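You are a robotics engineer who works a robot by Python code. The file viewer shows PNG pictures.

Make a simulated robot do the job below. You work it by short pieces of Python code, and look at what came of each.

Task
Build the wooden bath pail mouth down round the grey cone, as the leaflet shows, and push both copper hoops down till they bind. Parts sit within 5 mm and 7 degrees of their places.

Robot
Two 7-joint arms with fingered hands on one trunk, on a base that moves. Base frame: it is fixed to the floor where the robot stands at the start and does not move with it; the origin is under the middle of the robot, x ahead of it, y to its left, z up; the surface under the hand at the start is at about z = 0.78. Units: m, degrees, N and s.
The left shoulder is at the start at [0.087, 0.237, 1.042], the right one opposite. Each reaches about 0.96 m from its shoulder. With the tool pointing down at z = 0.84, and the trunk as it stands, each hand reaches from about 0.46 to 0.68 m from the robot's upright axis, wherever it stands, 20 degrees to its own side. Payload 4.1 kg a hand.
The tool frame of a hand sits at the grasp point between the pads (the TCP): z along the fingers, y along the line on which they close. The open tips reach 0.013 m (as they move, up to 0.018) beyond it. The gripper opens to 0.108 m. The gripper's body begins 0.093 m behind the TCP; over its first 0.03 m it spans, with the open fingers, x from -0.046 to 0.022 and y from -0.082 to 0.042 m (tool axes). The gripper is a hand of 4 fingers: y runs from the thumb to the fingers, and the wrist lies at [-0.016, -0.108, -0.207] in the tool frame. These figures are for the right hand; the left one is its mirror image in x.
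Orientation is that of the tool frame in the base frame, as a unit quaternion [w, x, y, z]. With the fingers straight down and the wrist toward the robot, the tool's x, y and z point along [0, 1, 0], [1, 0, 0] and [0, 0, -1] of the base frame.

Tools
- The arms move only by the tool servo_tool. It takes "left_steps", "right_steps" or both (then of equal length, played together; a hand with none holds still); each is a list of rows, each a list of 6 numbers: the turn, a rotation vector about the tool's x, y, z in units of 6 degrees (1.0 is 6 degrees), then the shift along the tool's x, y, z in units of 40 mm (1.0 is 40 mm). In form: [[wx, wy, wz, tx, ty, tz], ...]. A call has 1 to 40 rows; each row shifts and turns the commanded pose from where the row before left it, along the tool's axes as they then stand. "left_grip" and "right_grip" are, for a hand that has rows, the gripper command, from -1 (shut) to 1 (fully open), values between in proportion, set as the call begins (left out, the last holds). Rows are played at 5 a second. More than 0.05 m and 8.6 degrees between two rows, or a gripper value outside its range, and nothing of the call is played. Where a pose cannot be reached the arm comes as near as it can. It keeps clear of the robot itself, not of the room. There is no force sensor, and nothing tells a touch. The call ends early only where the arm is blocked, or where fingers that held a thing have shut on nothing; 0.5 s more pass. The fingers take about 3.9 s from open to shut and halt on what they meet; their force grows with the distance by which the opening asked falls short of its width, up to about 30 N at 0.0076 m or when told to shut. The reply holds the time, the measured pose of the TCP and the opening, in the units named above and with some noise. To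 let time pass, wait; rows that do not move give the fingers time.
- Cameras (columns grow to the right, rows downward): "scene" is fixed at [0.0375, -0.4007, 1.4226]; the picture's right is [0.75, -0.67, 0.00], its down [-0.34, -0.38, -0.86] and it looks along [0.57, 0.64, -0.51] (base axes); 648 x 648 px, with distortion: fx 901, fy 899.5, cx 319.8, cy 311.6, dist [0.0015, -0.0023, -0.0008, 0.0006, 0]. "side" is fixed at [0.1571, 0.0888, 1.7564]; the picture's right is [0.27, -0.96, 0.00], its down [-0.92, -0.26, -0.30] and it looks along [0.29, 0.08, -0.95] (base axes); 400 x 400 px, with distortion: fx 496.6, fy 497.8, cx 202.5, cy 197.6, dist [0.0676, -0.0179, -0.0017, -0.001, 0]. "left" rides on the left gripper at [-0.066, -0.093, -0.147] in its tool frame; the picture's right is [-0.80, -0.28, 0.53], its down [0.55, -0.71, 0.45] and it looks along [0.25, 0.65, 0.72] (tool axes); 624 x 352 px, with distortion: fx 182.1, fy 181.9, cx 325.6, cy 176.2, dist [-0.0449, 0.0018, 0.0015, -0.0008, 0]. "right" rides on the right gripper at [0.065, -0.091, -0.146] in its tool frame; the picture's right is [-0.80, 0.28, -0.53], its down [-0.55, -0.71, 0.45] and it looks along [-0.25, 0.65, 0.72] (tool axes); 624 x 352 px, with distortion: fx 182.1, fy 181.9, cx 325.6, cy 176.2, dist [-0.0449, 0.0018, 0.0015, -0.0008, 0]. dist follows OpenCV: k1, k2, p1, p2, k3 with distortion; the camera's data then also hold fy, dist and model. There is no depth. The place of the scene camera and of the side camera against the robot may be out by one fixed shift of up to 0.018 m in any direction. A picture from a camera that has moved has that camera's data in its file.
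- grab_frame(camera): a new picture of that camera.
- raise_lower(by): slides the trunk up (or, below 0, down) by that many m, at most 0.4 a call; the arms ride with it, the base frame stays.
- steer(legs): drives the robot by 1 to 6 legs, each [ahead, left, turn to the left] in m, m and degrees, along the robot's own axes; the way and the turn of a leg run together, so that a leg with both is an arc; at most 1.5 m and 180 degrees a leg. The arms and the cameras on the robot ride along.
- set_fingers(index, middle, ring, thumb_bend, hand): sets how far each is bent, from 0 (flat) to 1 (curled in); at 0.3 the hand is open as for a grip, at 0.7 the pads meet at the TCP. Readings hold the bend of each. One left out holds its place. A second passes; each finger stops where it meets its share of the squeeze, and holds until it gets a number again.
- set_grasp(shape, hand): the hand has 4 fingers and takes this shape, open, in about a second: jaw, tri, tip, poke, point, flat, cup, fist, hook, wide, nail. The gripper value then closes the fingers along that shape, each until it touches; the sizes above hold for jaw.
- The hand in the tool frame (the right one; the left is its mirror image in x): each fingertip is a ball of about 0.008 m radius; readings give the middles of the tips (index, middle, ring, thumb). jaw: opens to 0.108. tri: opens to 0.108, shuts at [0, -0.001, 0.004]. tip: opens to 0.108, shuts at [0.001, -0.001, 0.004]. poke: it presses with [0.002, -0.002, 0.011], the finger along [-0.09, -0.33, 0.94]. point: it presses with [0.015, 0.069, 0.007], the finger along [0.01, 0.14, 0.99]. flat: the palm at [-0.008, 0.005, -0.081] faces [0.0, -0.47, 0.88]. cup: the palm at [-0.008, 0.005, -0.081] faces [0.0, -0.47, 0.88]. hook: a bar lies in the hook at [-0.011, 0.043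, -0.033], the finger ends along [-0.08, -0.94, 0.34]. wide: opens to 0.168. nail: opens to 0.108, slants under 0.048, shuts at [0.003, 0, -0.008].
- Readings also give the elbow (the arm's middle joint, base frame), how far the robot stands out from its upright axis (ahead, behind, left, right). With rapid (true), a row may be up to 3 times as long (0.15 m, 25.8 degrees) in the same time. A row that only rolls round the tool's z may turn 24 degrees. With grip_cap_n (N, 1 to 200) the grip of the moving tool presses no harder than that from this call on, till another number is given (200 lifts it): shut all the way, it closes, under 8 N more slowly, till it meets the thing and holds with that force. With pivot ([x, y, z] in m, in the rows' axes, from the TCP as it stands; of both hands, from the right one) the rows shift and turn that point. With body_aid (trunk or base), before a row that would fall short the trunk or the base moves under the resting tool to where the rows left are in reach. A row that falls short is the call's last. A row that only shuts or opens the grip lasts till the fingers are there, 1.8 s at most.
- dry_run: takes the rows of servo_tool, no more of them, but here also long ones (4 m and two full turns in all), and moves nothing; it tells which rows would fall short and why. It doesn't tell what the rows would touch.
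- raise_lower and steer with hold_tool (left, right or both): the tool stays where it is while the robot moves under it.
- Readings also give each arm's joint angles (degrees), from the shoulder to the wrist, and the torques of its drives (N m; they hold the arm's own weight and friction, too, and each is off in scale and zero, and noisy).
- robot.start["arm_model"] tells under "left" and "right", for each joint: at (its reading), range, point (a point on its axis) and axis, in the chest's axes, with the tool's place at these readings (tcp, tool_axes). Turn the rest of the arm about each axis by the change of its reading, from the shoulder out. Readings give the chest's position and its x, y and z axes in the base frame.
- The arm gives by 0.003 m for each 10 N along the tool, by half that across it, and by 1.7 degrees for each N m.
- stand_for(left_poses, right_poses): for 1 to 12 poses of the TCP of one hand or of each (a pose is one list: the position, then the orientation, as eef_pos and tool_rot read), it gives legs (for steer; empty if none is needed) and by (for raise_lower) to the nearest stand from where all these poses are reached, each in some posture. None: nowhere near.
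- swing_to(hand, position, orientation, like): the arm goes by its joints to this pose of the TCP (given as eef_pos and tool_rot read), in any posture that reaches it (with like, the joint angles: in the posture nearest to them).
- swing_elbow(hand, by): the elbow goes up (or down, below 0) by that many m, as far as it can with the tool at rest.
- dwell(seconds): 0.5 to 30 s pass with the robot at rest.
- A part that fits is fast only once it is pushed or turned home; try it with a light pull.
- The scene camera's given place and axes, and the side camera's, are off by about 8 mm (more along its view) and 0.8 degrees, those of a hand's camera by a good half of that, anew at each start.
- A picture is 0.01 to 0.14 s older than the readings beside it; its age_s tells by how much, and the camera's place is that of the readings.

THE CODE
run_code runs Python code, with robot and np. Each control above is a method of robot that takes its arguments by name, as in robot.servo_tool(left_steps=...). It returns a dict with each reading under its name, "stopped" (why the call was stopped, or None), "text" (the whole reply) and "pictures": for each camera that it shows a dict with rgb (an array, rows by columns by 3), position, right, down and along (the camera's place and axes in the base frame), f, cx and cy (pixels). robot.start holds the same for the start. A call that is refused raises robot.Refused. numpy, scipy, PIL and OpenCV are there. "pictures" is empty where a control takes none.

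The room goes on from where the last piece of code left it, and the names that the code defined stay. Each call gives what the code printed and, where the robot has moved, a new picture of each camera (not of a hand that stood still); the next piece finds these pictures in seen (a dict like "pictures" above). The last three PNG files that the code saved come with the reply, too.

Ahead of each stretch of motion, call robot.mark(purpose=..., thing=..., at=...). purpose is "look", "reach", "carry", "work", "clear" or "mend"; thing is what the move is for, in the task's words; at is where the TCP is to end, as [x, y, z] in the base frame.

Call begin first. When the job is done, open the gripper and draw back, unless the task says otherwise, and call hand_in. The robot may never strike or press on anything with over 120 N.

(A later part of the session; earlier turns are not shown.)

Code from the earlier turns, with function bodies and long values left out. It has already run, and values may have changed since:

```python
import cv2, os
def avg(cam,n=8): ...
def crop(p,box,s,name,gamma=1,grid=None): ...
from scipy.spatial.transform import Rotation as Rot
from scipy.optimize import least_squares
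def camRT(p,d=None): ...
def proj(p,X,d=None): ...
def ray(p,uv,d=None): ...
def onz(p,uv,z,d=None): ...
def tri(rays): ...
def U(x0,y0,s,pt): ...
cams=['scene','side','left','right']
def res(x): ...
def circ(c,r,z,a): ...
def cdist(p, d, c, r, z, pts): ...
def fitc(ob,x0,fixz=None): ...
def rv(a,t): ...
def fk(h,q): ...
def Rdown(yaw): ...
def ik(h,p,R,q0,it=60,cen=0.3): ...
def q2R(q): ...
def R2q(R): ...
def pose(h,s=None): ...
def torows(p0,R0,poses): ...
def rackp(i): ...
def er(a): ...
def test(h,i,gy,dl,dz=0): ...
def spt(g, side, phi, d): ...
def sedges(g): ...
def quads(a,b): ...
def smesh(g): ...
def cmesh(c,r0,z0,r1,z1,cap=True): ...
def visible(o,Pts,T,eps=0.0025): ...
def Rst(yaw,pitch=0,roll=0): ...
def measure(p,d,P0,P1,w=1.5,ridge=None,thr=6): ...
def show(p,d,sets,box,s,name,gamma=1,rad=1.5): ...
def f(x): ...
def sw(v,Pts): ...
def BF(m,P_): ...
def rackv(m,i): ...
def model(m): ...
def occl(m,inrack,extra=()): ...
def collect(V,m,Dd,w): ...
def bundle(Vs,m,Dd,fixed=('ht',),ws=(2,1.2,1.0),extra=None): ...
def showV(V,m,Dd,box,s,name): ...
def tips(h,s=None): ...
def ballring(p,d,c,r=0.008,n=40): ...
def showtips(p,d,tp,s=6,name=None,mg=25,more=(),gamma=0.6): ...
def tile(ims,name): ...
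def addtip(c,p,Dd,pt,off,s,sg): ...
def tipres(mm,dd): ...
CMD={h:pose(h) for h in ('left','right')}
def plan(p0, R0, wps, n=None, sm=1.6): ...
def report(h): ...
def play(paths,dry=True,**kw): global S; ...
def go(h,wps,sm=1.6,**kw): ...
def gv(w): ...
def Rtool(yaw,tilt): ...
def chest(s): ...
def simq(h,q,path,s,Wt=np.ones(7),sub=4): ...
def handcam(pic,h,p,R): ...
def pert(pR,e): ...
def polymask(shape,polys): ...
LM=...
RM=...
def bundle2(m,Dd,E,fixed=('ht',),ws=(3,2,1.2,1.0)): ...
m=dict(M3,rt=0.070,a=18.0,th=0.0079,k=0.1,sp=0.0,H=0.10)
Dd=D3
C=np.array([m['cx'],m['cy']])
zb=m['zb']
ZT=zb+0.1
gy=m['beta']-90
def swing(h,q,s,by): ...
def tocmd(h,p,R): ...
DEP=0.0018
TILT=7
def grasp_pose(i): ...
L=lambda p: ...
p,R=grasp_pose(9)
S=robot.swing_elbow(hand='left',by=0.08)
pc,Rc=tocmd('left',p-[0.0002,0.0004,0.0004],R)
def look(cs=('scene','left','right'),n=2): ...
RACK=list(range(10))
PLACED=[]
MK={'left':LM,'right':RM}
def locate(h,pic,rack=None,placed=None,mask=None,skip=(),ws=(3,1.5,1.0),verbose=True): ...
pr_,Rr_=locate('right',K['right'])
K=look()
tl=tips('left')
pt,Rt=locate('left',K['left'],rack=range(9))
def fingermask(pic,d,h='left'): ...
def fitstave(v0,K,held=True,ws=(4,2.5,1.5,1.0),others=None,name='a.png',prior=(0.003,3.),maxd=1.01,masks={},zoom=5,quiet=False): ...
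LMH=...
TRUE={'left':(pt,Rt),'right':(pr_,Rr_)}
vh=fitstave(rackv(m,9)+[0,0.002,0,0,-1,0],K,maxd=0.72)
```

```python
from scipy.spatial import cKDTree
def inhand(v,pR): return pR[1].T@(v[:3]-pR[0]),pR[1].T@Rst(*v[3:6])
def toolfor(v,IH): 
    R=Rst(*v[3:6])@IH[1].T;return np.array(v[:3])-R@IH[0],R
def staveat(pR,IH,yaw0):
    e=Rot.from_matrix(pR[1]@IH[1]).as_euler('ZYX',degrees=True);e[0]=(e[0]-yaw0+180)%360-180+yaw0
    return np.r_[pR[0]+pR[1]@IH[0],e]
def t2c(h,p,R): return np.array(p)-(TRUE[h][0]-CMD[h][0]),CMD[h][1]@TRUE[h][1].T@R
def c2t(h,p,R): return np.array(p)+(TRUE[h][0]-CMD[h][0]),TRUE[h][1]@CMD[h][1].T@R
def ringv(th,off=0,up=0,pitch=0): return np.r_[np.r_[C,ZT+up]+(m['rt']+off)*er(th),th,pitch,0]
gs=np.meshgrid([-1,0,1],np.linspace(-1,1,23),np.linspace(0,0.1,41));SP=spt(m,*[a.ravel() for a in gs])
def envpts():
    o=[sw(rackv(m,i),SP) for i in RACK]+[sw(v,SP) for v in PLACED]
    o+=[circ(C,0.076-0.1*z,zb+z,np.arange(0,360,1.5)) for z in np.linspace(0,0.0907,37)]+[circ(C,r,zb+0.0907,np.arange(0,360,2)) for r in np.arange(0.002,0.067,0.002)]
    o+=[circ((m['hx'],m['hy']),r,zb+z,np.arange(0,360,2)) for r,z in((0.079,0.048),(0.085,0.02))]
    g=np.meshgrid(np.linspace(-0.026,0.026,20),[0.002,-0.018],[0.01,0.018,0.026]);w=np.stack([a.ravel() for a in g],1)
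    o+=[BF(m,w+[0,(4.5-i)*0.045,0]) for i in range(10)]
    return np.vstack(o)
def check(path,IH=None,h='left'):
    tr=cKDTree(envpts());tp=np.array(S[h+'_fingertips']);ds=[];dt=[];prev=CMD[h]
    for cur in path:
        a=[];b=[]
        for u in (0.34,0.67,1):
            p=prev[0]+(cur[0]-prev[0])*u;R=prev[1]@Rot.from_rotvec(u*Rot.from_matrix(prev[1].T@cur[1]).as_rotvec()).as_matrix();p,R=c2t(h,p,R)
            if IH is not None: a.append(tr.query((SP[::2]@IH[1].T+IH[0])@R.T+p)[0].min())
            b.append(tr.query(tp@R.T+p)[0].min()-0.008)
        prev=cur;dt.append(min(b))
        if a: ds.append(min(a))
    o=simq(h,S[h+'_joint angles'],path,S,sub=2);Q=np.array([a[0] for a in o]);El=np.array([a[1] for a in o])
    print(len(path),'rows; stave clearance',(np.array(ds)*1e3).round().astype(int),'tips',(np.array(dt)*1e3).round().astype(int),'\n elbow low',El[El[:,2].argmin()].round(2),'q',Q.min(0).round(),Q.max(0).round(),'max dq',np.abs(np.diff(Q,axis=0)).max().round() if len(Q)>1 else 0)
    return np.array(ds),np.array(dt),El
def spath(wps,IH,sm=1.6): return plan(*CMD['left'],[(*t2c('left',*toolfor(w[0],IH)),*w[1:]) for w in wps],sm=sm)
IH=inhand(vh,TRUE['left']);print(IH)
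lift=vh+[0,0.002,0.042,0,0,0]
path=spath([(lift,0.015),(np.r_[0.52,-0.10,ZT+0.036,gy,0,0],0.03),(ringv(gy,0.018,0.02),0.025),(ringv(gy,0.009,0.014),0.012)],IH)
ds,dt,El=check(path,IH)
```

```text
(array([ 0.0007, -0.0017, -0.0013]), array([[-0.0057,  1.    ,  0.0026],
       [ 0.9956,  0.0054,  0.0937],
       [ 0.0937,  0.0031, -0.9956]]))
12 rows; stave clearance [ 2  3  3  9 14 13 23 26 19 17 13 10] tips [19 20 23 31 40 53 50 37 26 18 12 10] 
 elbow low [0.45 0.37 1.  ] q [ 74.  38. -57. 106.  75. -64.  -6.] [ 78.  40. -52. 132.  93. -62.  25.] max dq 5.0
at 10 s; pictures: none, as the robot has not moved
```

```python
robot.mark(purpose='carry',thing='first stave',at=L(toolfor(ringv(gy,0.0025,0.006),IH)[0]))
play({'left':path})
def rel(v,th):
    d=v[:3]-np.r_[C,ZT];a=er(th);b=er(th+90);f=sw(v,spt(m,0,0,0.1))[0]-np.r_[C,zb]
    return dict(top_r=round((d@a-0.07)*1e3,1),top_t=round(d@b*1e3,1),foot_r=round((f@a-0.08)*1e3,1),foot_t=round(f@b*1e3,1),z=round(d[2]*1e3,1),yaw=round((v[3]-th+180)%360-180,1),pitch=round(v[4],1),roll=round(v[5],1))
def prel(v,th): print({k:float(x) for k,x in rel(v,th).items()})
def observe(th,cs=('scene','left','right'),masks={}):
    global K,vh,IH
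    K=look(cs);v0=staveat(c2t('left',*CMD['left']),IH,th)
    TRUE['left']=locate('left',K['left'],placed=PLACED+[v0])
    if 'right' in K: TRUE['right']=locate('right',K['right'],placed=PLACED+[v0],verbose=False)
    vh=fitstave(staveat(TRUE['left'],IH,th),K,masks=masks);IH=inhand(vh,TRUE['left']);prel(vh,th)
    print('thumb over disc mm',round(((TRUE['left'][0]+TRUE['left'][1]@S['left_fingertips'][3])[2]-0.008-zb-0.0907)*1e3,1),'in hand',IH[0]*1e3)
observe(gy)
```

```text
left t 13.3 stop None p [ 0.4456 -0.094   0.904 ] err mm [-0.3  0.5 -1.1] deg [0.27 0.27 0.04] w 0.0056 
  q [74.8, 38.2, -57.1, 132.6, 74.8, -64.3, 25.4] tips [[-0.0105, 0.008, 0.005], [0.0094, 0.007, 0.0032], [0.0272, -0.0056, -0.0706], [0.0005, -0.0119, 0.0031]] chest [0.0041, -0.003, 1.0325]
locate left 110 0.11 vs reading mm [-1.1  0.4  0.1] sd [0.3 0.2 0.3] vs cmd mm [-1.4  0.8 -0.9] deg [0.23 0.36 0.07]
stave [  0.4452  -0.0924   0.9059 -82.2116   2.1887  -0.5441] moved [ 0.2 -0.6  0.6  2.1  2.1 -0.3] sd [0.19 0.24 0.33 0.3  0.19 0.22] {'scene': 48, 'left': 24, 'right': 57}
{'top_r': 9.7, 'top_t': 0.8, 'foot_r': 5.9, 'foot_t': 0.1, 'z': 14.3, 'yaw': 2.0, 'pitch': 2.2, 'roll': -0.5}
thumb over disc mm 9.6 in hand [ 0.8615 -1.0026 -1.848 ]
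at 13 s; pictures: scene, left, side, a.png
```

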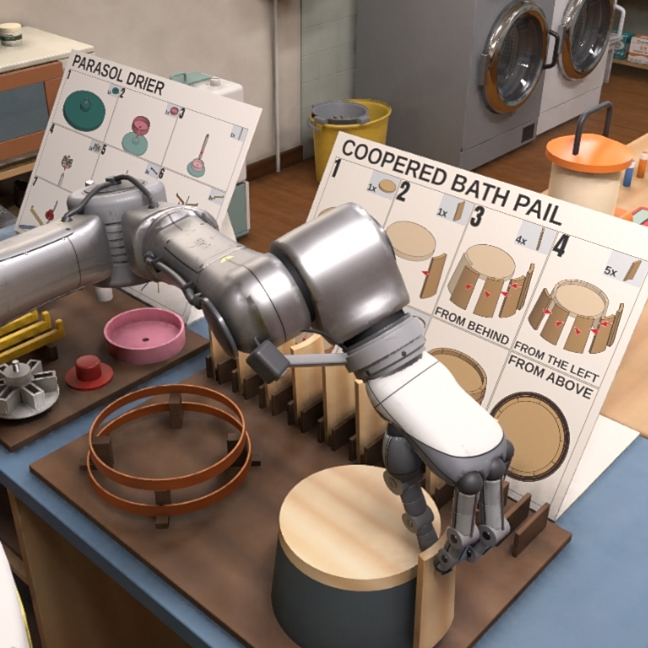

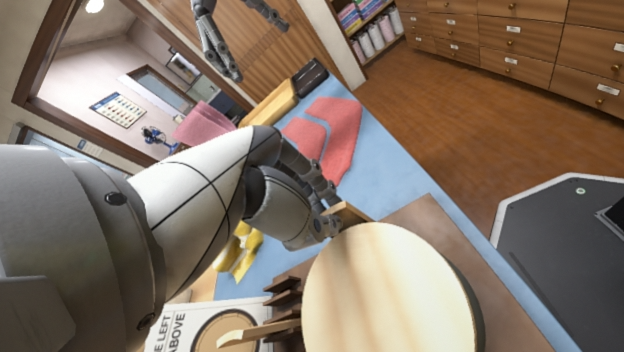

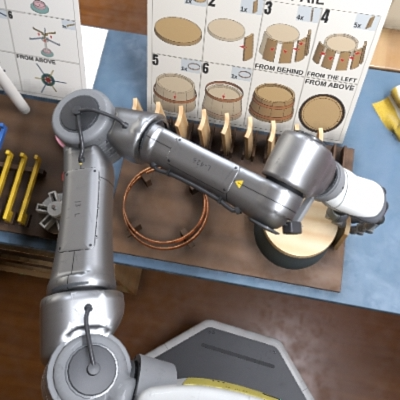

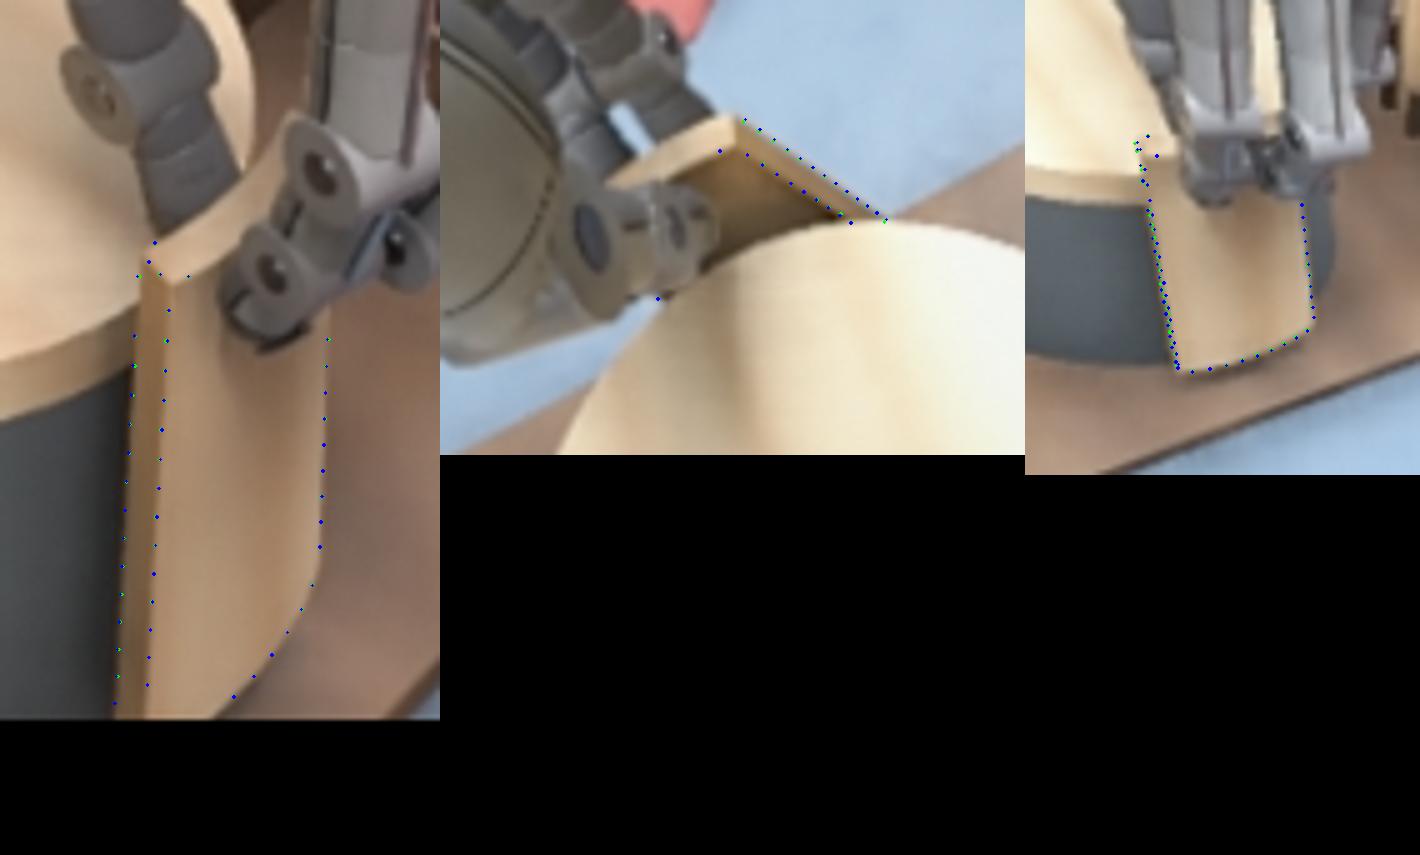

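```python
OFF=0.0024
def final(th,off=OFF,clear=0.0002,dt=0.0):
    v=ringv(th,off,0);v[:3]+=dt*er(th+90);p,R=toolfor(v,IH)
    up=max(0.0005,zb+0.0907+clear-((p+R@S['left_fingertips'][3])[2]-0.008));v[2]+=up
    return v
vt=final(gy);prel(vt,gy)
play({'left':spath([(vt,0.006)],IH)})
observe(gy)
```

```text
{'top_r': 2.4, 'top_t': -0.0, 'foot_r': 2.4, 'foot_t': -0.0, 'z': 5.2, 'yaw': 0.0, 'pitch': 0.0, 'roll': 0.0}
left t 14.6 stop None p [ 0.4442 -0.0869  0.8973] err mm [-0.1  0.4  1.2] deg [ 0.    0.15 -0.07] w 0.0057 
  q [72.1, 40.0, -57.4, 134.0, 73.7, -61.2, 21.8] tips [[-0.0105, 0.008, 0.005], [0.0102, 0.0075, 0.0035], [0.0272, -0.0056, -0.0706], [-0.0003, -0.0117, 0.0024]] chest [0.0041, -0.0009, 1.0364]
locate left 114 0.1 vs reading mm [-1.2  0.7  0.2] sd [0.3 0.2 0.3] vs cmd mm [-1.4  1.1  1.4] deg [ 0.03  0.19 -0.01]
stave [  0.4437  -0.0854   0.8993 -83.7869   1.8324   0.057 ] moved [-0.  -0.5  0.   0.5  2.  -0.1] sd [0.2  0.29 0.4  0.31 0.23 0.22] {'scene': 49, 'left': 10, 'right': 58}
{'top_r': 2.6, 'top_t': -0.0, 'foot_r': -0.6, 'foot_t': 0.1, 'z': 7.6, 'yaw': 0.4, 'pitch': 1.8, 'roll': 0.1}
thumb over disc mm 3.2 in hand [ 0.8123 -0.518  -1.8128]
at 15 s; pictures: scene, left, side, a.png
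```

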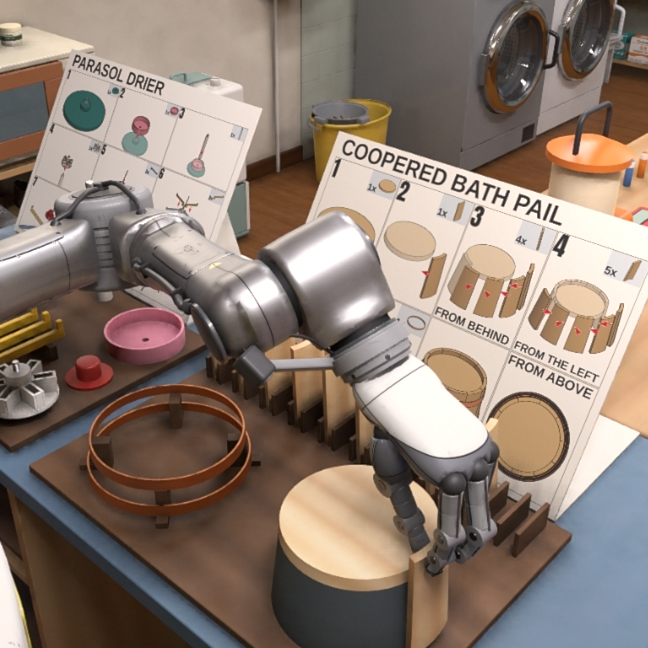

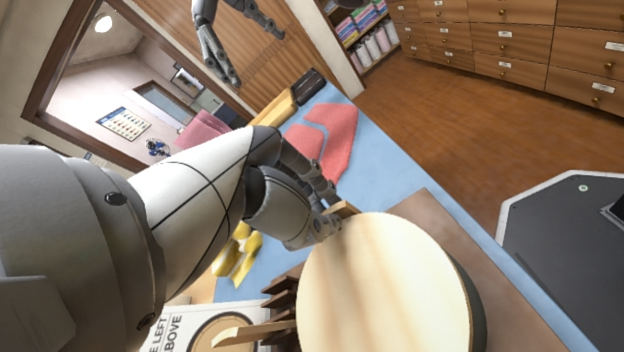

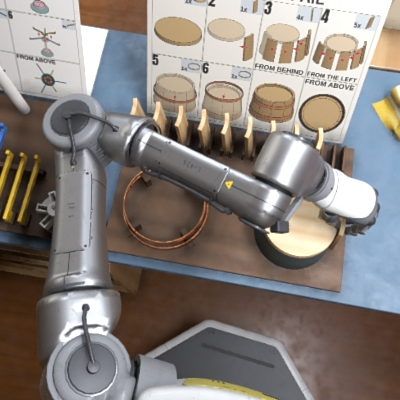

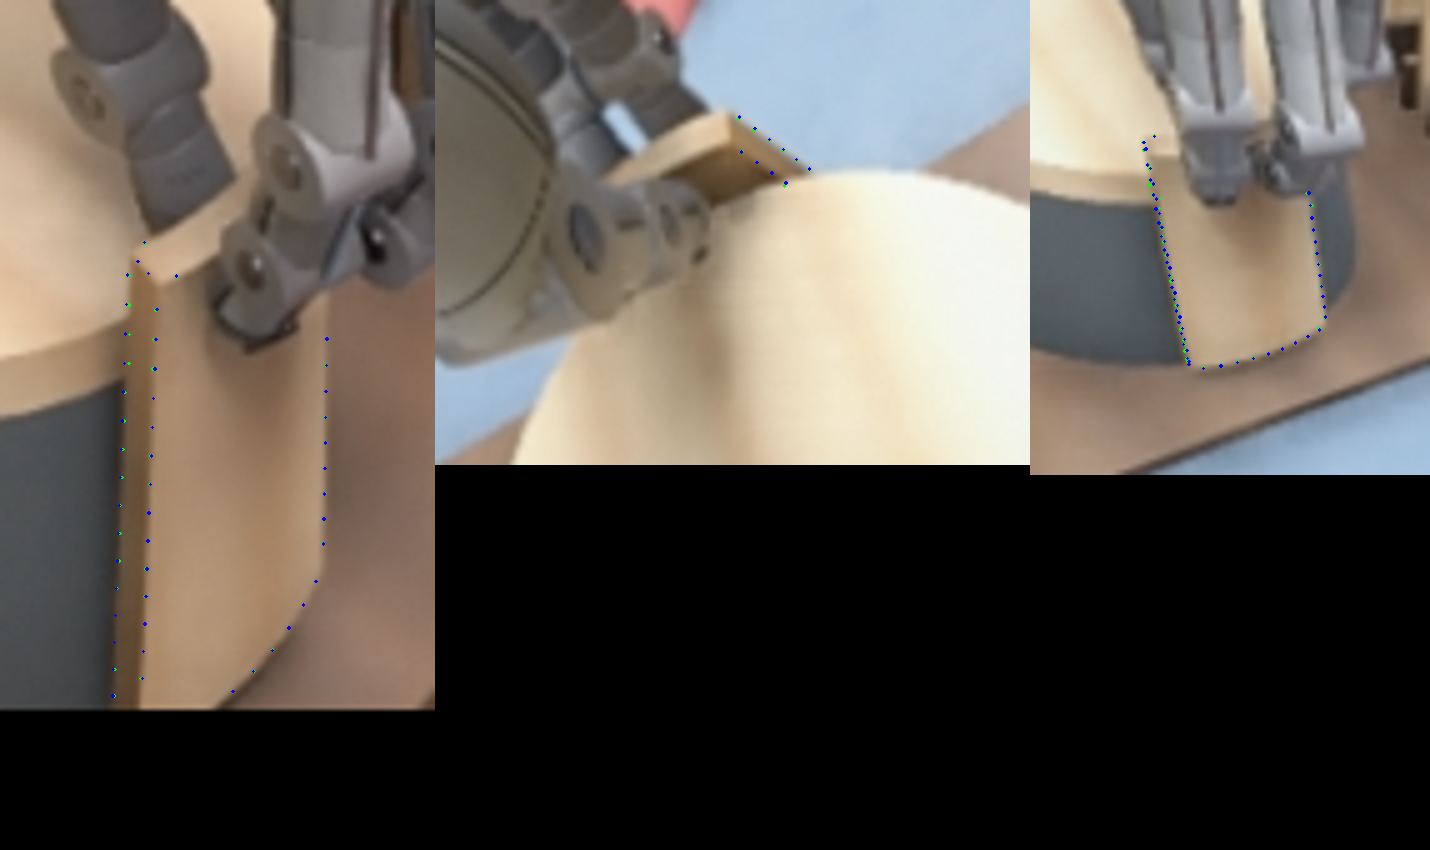

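```python
print(S['left_joint torques'],S['trunk travel left (down, up)'])
vt=ringv(gy,0.002,0.0052,0.6)
play({'left':spath([(vt,0.006)],IH,sm=0.5)});print(S['left_joint torques'],S['trunk travel left (down, up)'])
observe(gy)
robot.mark(purpose='clear',thing='first stave',at=L(CMD['left'][0]+[0,0,0.03]))
play({'left':[CMD['left']]},dry=False,left_grip=gv(0.026));print(S['left_joint torques'])
K=look();TRUE['left']=locate('left',K['left'],placed=PLACED+[ringv(gy)]);handcam(K['right'],'right',*TRUE['right'])
vp=fitstave(ringv(gy,0.001),K,name='b.png');prel(vp,gy)
```

```text
[17.66, 4.11, 6.68, 1.7, -0.86, 0.26, -0.07] [-0.541, 0.399]
left t 15.3 stop None p [ 0.4436 -0.0859  0.8968] err mm [-0.7  0.9  3.1] deg [ 0.1  -0.06  0.05] w 0.0056 
  q [71.3, 40.4, -57.1, 134.3, 73.4, -60.3, 21.1] tips [[-0.0105, 0.008, 0.005], [0.009, 0.0076, 0.0041], [0.0272, -0.0056, -0.0706], [-0.0003, -0.0117, 0.0024]] chest [0.0039, -0.0008, 1.0365]
[15.58, 4.47, 4.69, 2.71, -0.39, -0.24, -0.01] [-0.541, 0.399]
locate left 115 0.18 vs reading mm [-0.9  0.5  0.8] sd [0.3 0.2 0.3] vs cmd mm [-1.6  1.3  3.9] deg [0.15 0.04 0.05]
stave [  0.4434  -0.0852   0.8994 -84.1094   1.7292   0.0435] moved [-0.  -0.6  0.1  0.1  1.  -0.1] sd [0.2  0.27 0.38 0.3  0.22 0.22] {'scene': 50, 'left': 9, 'right': 58}
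{'top_r': 2.4, 'top_t': -0.3, 'foot_r': -0.6, 'foot_t': -0.2, 'z': 7.7, 'yaw': 0.1, 'pitch': 1.7, 'roll': 0.0}
thumb over disc mm 3.1 in hand [ 0.7495  0.0761 -1.8138]
left t 17.0 stop None p [ 0.4422 -0.0877  0.8984] err mm [-2.1 -0.9  4.7] deg [ 0.1  -0.06  0.05] w 0.0298 
  q [71.6, 40.3, -57.0, 134.2, 73.6, -60.3, 21.3] tips [[-0.0095, 0.0212, 0.0039], [0.0091, 0.0199, 0.0041], [0.027, -0.008, -0.06], [0.001, -0.0228, 0.0033]] chest [0.0024, -0.0021, 1.0366]
[14.09, 6.09, 2.49, 1.84, -0.14, -1.54, -0.31]
locate left 112 0.18 vs reading mm [0.2 0.8 2. ] sd [0.3 0.3 0.3] vs cmd mm [-1.9 -0.2  6.8] deg [0.3  0.01 0.18]
stave [  0.4424  -0.0842   0.8916 -86.5466   0.4112   0.3777] moved [-1.2 -0.4 -0.1 -2.3  0.4  0.4] sd [0.18 0.14 0.2  0.31 0.18 0.22] {'scene': 58, 'left': 19, 'right': 58}
{'top_r': 1.3, 'top_t': -1.2, 'foot_r': 0.6, 'foot_t': -1.0, 'z': -0.1, 'yaw': -2.3, 'pitch': 0.4, 'roll': 0.4}
at 18 s; pictures: scene, left, side, a.png, b.png
```

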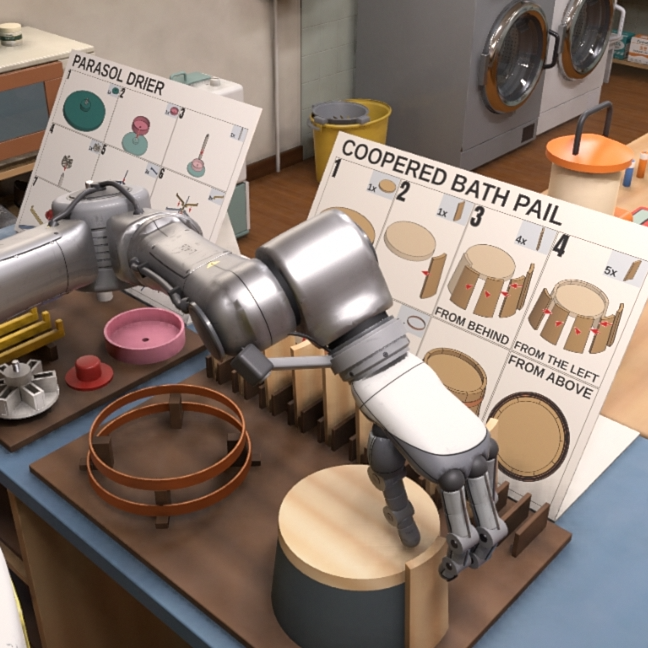

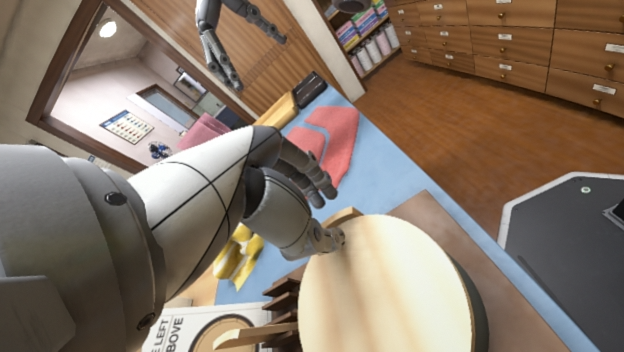

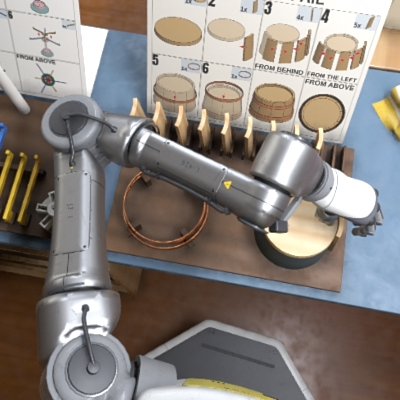

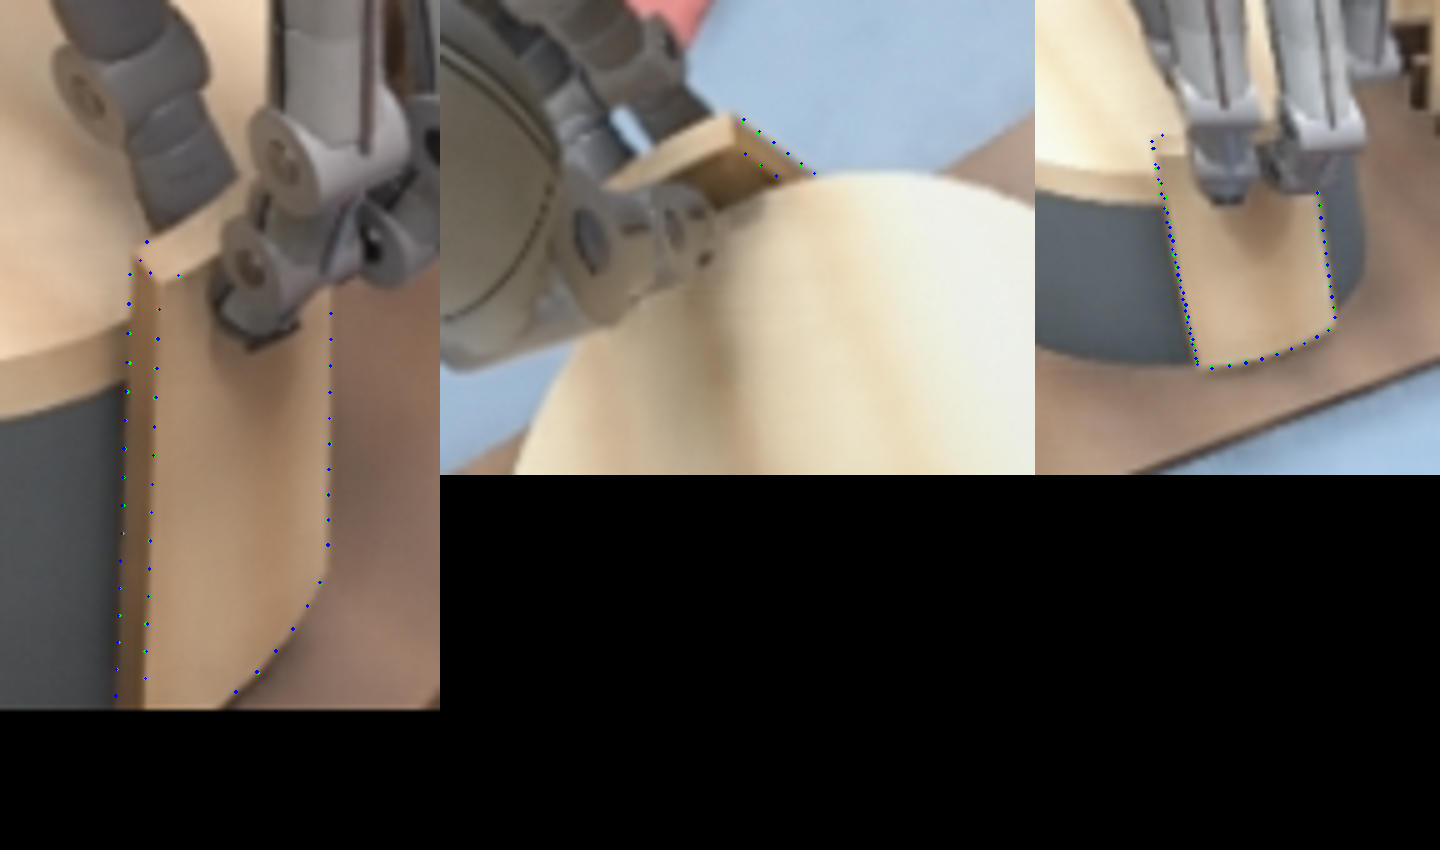

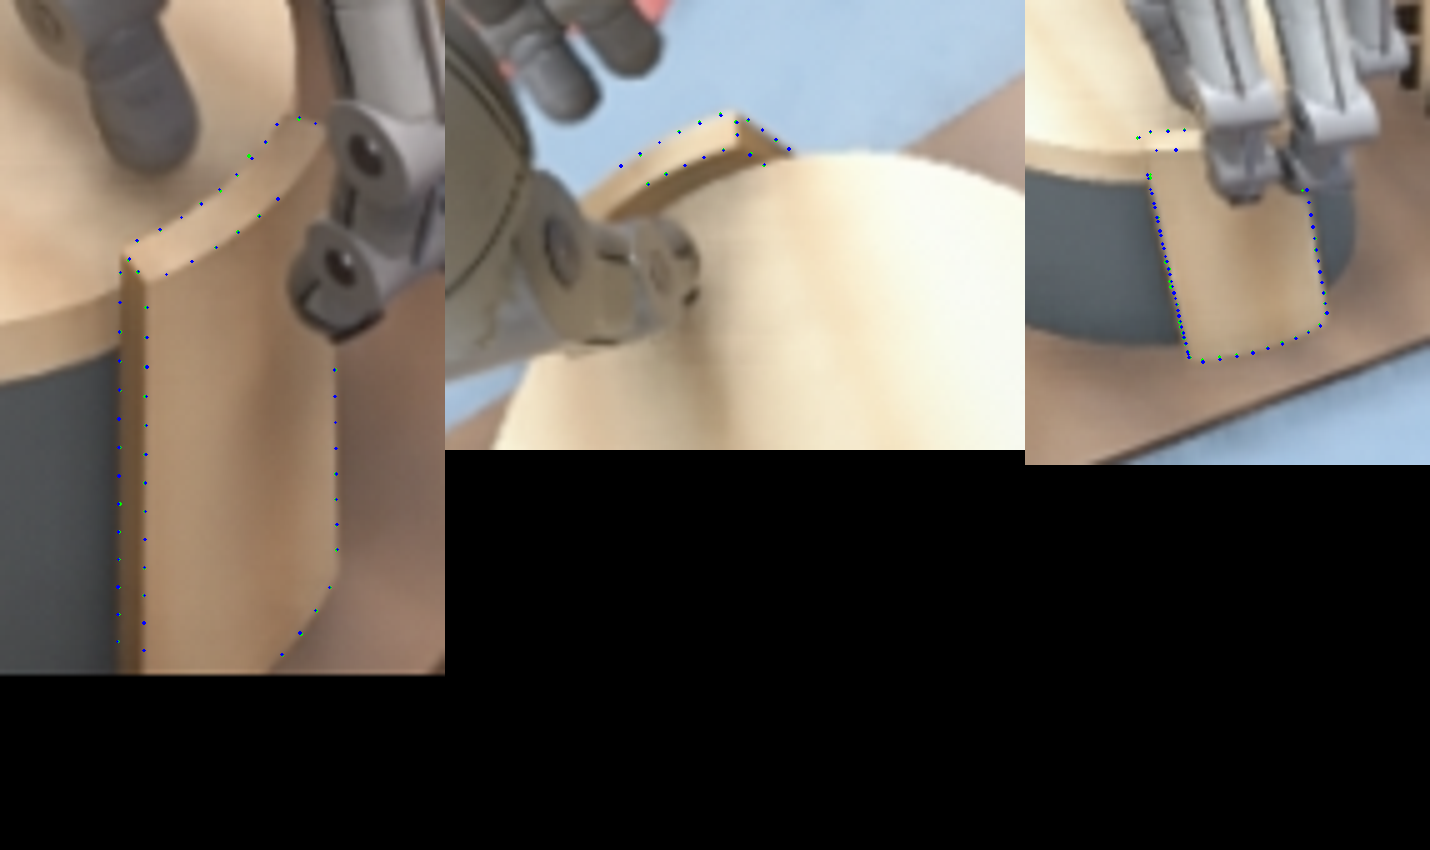

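```python
PLACED.append(vp)
def fitcircle(K,c0,r,z,ridge=False,free=(0,1),ws=(3,1.5,1),occ=True,name=None,masks={},zoom=4,tilt0=(0,0),quiet=False):
    # x: cx,cy,r,z,tilt about x,tilt about y
    x=np.array([c0[0],c0[1],r,z,*tilt0],float);x00=x.copy();a=np.arange(0,360,3.);free=list(free);ob={};sg=np.array([.005,.005,.002,.005,5,5])
    def pts(x,da=0): return circ((0,0),x[2],0,a+da)@Rot.from_rotvec(np.radians([x[4],x[5],0])).as_matrix().T+[x[0],x[1],x[3]]
    T=occl(m,RACK,[sw(u,smesh(m)) for u in PLACED]) if occ is True else occ
    def f(y):
        xx=x.copy();xx[free]=y;W=pts(xx);rr=[((xx-x00)/sg)[free]]
        for c,(idx,uv,n) in ob.items():
            if len(idx): e=((proj(K[c],W[idx],Dd[c])-uv)*n).sum(1)/0.3;rr.append(0.5*np.sign(e)*np.sqrt(np.log1p(e*e)))
        return np.concatenate(rr)
    for w in ws:
        for c in K:
            uv,n,ok,g=measure(K[c],Dd[c],pts(x),pts(x,0.1),w,np.full(len(a),ridge));ok&=visible(camRT(K[c],Dd[c])[1],pts(x),T,0.003)
            for mk in ([MK[c]] if c in MK else [])+([masks[c]] if c in masks else []):
                ui=np.clip(np.nan_to_num(uv).round(),0,np.array(mk.shape[::-1])-1).astype(int);ok&=mk[ui[:,1],ui[:,0]]==0
            ob[c]=(np.where(ok)[0],uv[ok],n[ok])
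        x[free]=least_squares(f,x[free],x_scale=sg[free]).x
    if not quiet: print('circle',x,'moved',((x-x00)*[1e3,1e3,1e3,1e3,1,1]).round(1),{c:len(ob[c][0]) for c in K})
    if name:
        ims=[]
        for c in K:
            uv=np.clip(proj(K[c],pts(x),Dd[c]),0,np.array(K[c]['rgb'].shape[1::-1]));ims.append(show(K[c],Dd[c],[(ob[c][1],'lime'),(pts(x)[ob[c][0]],'blue')],(*(uv.min(0)-15),*(uv.max(0)+15)),zoom,None,0.9,1.2))
        tile(ims,name)
    return x
fitcircle({'scene':K['scene']},C,m['rd'],zb+m['hd'])
NM=['first','second','third','fourth','fifth','sixth','seventh','eighth','ninth','tenth']
def grasp_pose(i):
    v=rackv(m,i);R=Rtool(v[3]-1.0,TILT);return sw(v,spt(m,0,0,DEP))[0]+R@[-0.0002,0.0014,0],R
p,R=grasp_pose(8);EO=np.array([-0.0021,0.001,-0.0007])
p0,R0=CMD['left']
path=plan(p0,R0,[(p0+[0,0,0.034],R0,0.016),(p-EO+[-0.02,0,0.04],R,0.035),(p-EO+[0,0,0.022],R,0.018)])
robot.mark(purpose='reach',thing='second stave',at=L(p))
play({'left':path})
K=look(cams);TRUE['left']=locate('left',K['left']);TRUE['right']=locate('right',K['right'])
PLACED[0]=fitstave(PLACED[0],K,held=False,others=[],zoom=4);prel(PLACED[0],gy)
fitcircle(K,C,m['rd'],zb+m['hd'],name='b.png',zoom=3)
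```

```text
circle [ 0.4362 -0.0125  0.0673  0.8823  0.      0.    ] moved [-0.3  0.6  0.   0.   0.   0. ] {'scene': 98}
left t 20.2 stop None p [ 0.5976 -0.0169  0.9125] err mm [-1.3  0.2 -0.2] deg [ 0.22  0.07 -0.06] w 0.027 
  q [73.5, 44.5, -51.3, 108.7, 95.8, -63.6, -9.3] tips [[-0.0095, 0.0212, 0.0039], [0.0091, 0.0199, 0.0041], [0.027, -0.008, -0.06], [0.0017, -0.0214, 0.003]] chest [0.0028, 0.0004, 1.0364]
locate left 222 0.1 vs reading mm [ 0.5  1.2 -0.2] sd [0.2 0.1 0.3] vs cmd mm [-0.8  1.3 -0.4] deg [0.29 0.23 0.03]
locate right 507 0.18 vs reading mm [-0.8 -1.1 -0.2] sd [0.5 0.3 0.6] vs cmd mm [-1.3 -0.4 -2.4] deg [ 0.33 -0.06 -0.13]
stave [  0.4428  -0.084    0.8912 -86.5831   0.4642   0.3365] moved [ 0.4  0.2 -0.3 -0.   0.1 -0. ] sd [0.18 0.12 0.18 0.25 0.16 0.2 ] {'scene': 69, 'side': 55, 'left': 28, 'right': 73}
{'top_r': 1.2, 'top_t': -0.8, 'foot_r': 0.4, 'foot_t': -0.6, 'z': -0.4, 'yaw': -2.3, 'pitch': 0.5, 'roll': 0.3}
circle [ 0.4363 -0.0127  0.0673  0.8823  0.      0.    ] moved [-0.2  0.5  0.   0.   0.   0. ] {'scene': 106, 'side': 115, 'left': 107, 'right': 105}
at 20 s; pictures: scene, left, side, a.png, b.png
```

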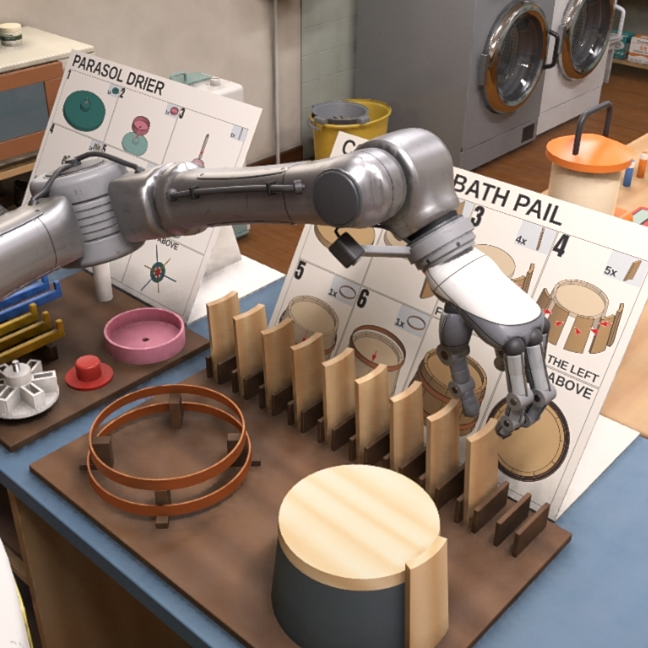

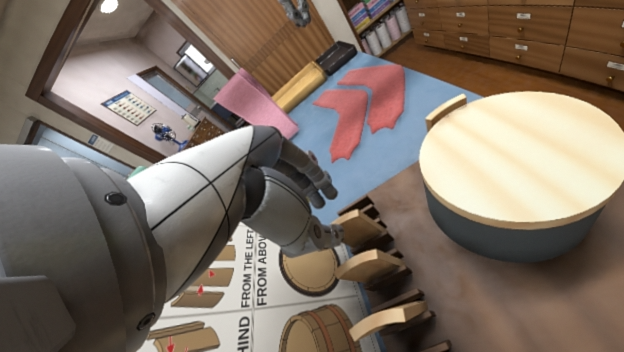

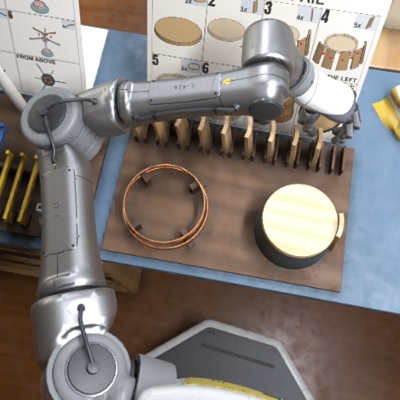

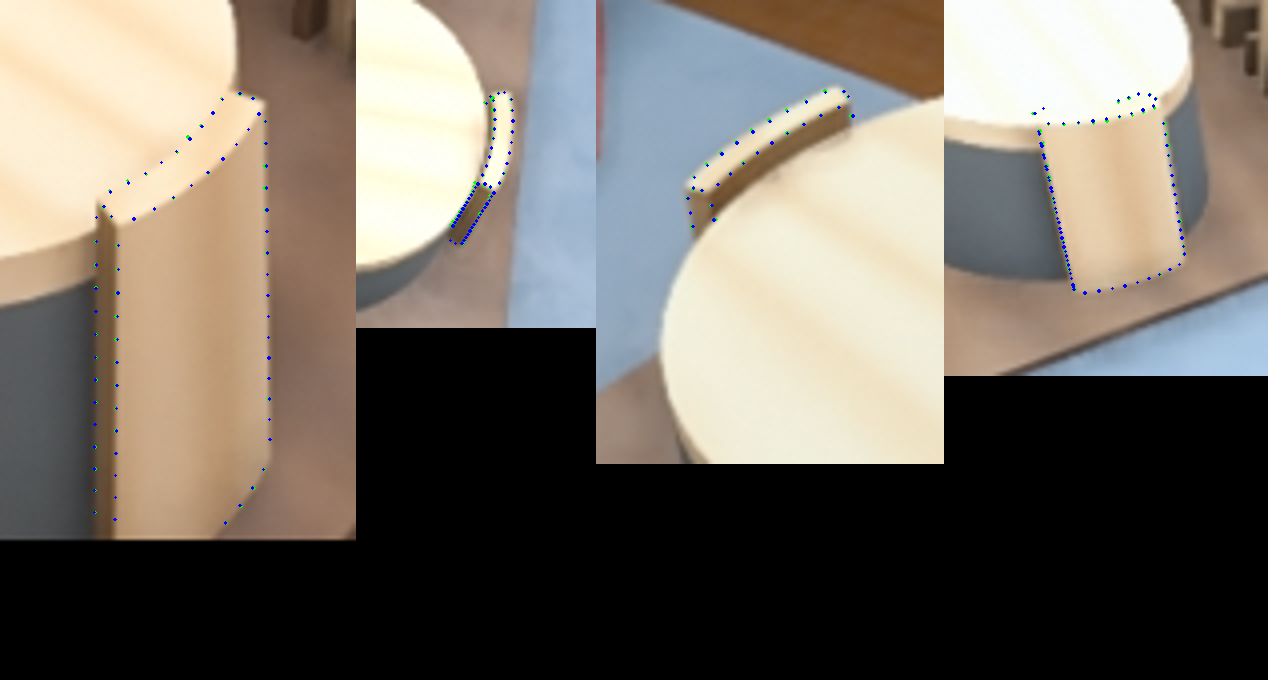

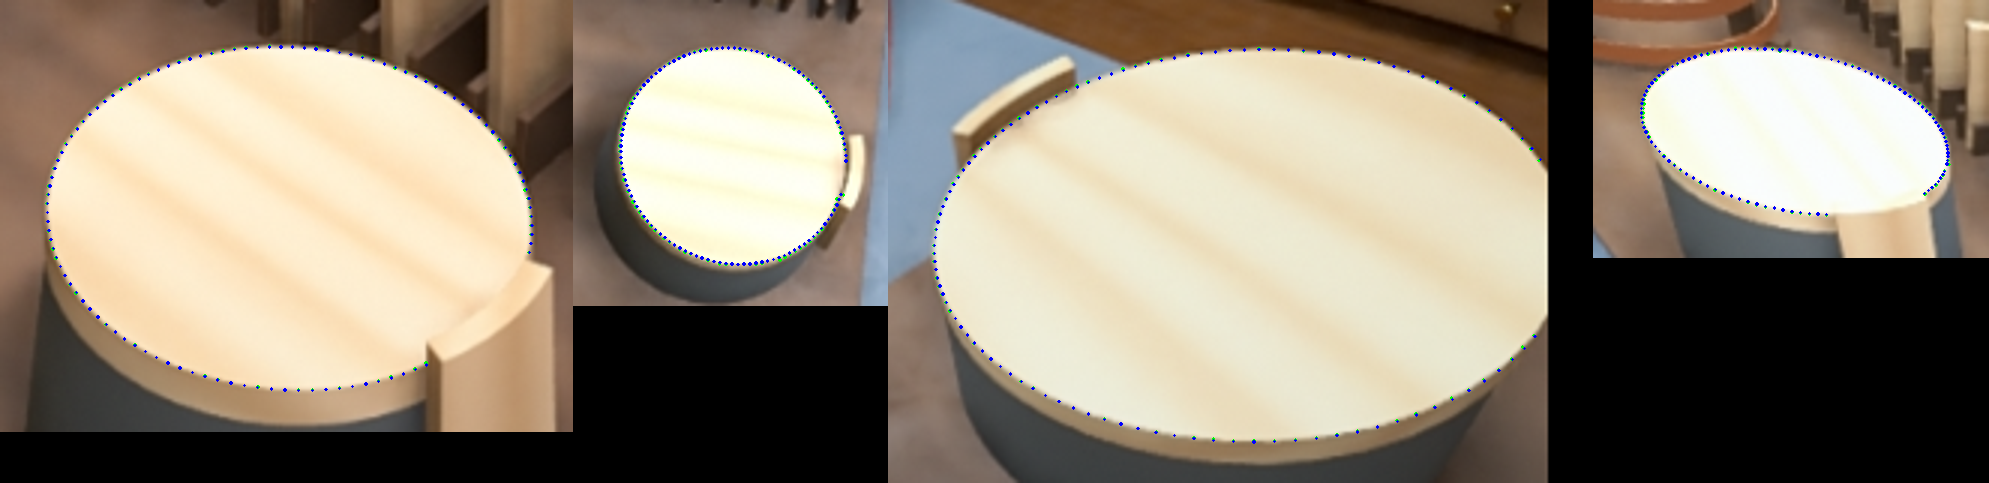

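```python
_model=model;DISC=np.array([-0.0002,0.0005])
def model(mm):
    P0,P1,tag=_model(mm);s=np.isin(tag,['dt','db']);P0[s,:2]+=DISC;P1[s,:2]+=DISC;return P0,P1,tag
IH0=(np.array([0.0007,-0.0012,-0.0018]),Rtool(0,TILT).T@Rst(1.5,0.5,0))
def grip(i):
    global IH
    play({'left':[CMD['left']]},dry=False,left_grip=-1,grip_cap_n=8)
    assert 0.004<S['left_width']<0.010
    RACK.remove(i);IH=IH0
def carrywps(i,dl):
    v=staveat(c2t('left',*CMD['left']),IH,gy);th=gy+dl
    w=[(v+[0,0.003,0.044,0,0,0],0.015)]
    if dl in (36,72): w+=[(ringv(th,0.035,0.034),0.028),(ringv(th,0.009,0.016),0.014)]
    return w
p,R=grasp_pose(8);go('left',[(*t2c('left',p,R),0.012)])
grip(8);th=gy+36
path=spath(carrywps(8,36),IH);ds,dt,El=check(path,IH)
assert ds[4:].min()>0.003 and dt.min()>0.004
robot.mark(purpose='carry',thing='second stave',at=L(toolfor(ringv(th,OFF,0.008),IH)[0]))
play({'left':path});observe(th,cams)
```

```text
left t 21.5 stop None p [ 0.597  -0.0169  0.89  ] err mm [-0.6  0.5 -0.5] deg [ 0.3  -0.06 -0.01] w 0.027 
  q [71.3, 44.2, -52.3, 109.7, 93.4, -62.0, -9.6] tips [[-0.0095, 0.0212, 0.0039], [0.0091, 0.0199, 0.0041], [0.027, -0.008, -0.06], [0.0017, -0.0214, 0.003]] chest [0.0029, 0.0004, 1.0364]
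left t 23.2 stop None p [ 0.5972 -0.0169  0.89  ] err mm [-0.4  0.5 -0.5] deg [ 0.3  -0.06 -0.01] w 0.0022 
  q [71.3, 44.2, -52.3, 109.7, 93.4, -62.0, -9.6] tips [[-0.0101, 0.0082, 0.0037], [0.0095, 0.0073, 0.0062], [0.0269, -0.0076, -0.0651], [0.0002, -0.0118, 0.0033]] chest [0.0029, 0.0004, 1.0364]
Traceback (most recent call last):
  File "code25", line 17, in <module>
    grip(8);th=gy+36
    ~~~~^^^
  File "code25", line 9, in grip
    assert 0.004<S['left_width']<0.010
           ^^^^^^^^^^^^^^^^^^^^^^^^^^^
AssertionError
at 23 s; pictures: scene, left, side
```

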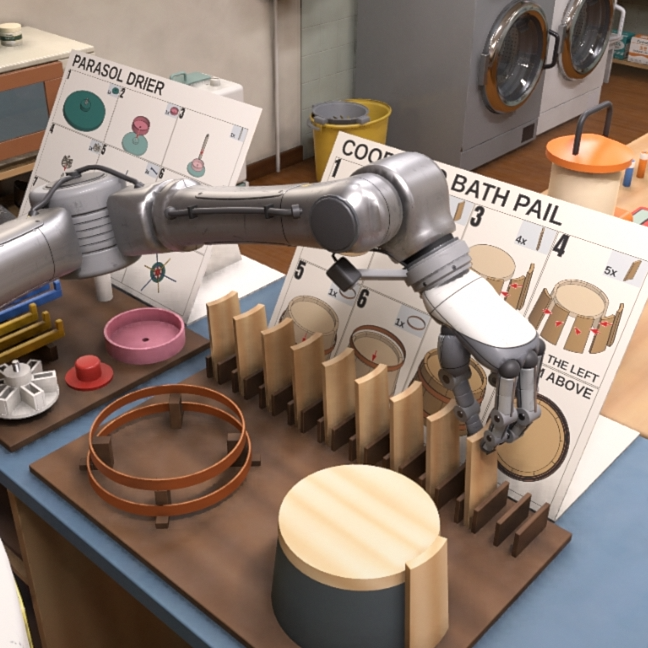

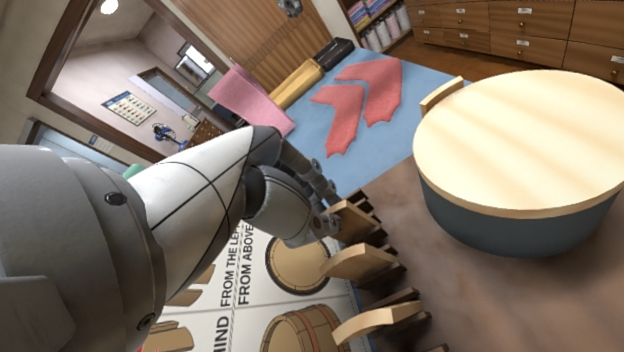

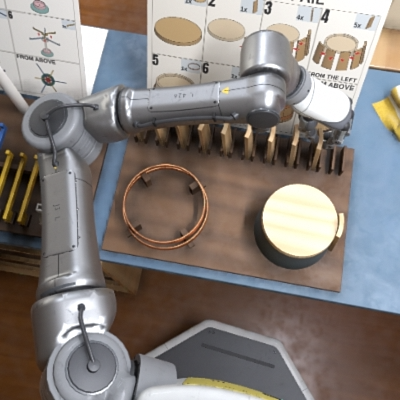

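```python
RACK.remove(8);IH=IH0
K=look();TRUE['left']=locate('left',K['left'],placed=PLACED+[rackv(m,8)]);handcam(K['right'],'right',*TRUE['right'])
vh=fitstave(rackv(m,8),K,maxd=0.72,zoom=7);print(inhand(vh,TRUE['left']))
```

```text
locate left 173 0.11 vs reading mm [-0.5  0.8  0.3] sd [0.1 0.1 0.3] vs cmd mm [-0.9  1.3 -0.1] deg [ 0.33  0.02 -0.06]
stave [  0.5967  -0.015    0.8915 -82.6953   0.208   -0.5665] moved [-0.1 -0.5 -0.2  1.5  0.2 -0.6] sd [0.25 0.31 0.49 0.42 0.35 0.33] {'scene': 32, 'left': 36, 'right': 25}
(array([ 0.0001, -0.0009, -0.0013]), array([[ 0.0459,  0.9989,  0.0136],
       [ 0.9911, -0.0473,  0.1245],
       [ 0.125 ,  0.0078, -0.9921]]))
at 23 s; pictures: a.png
```

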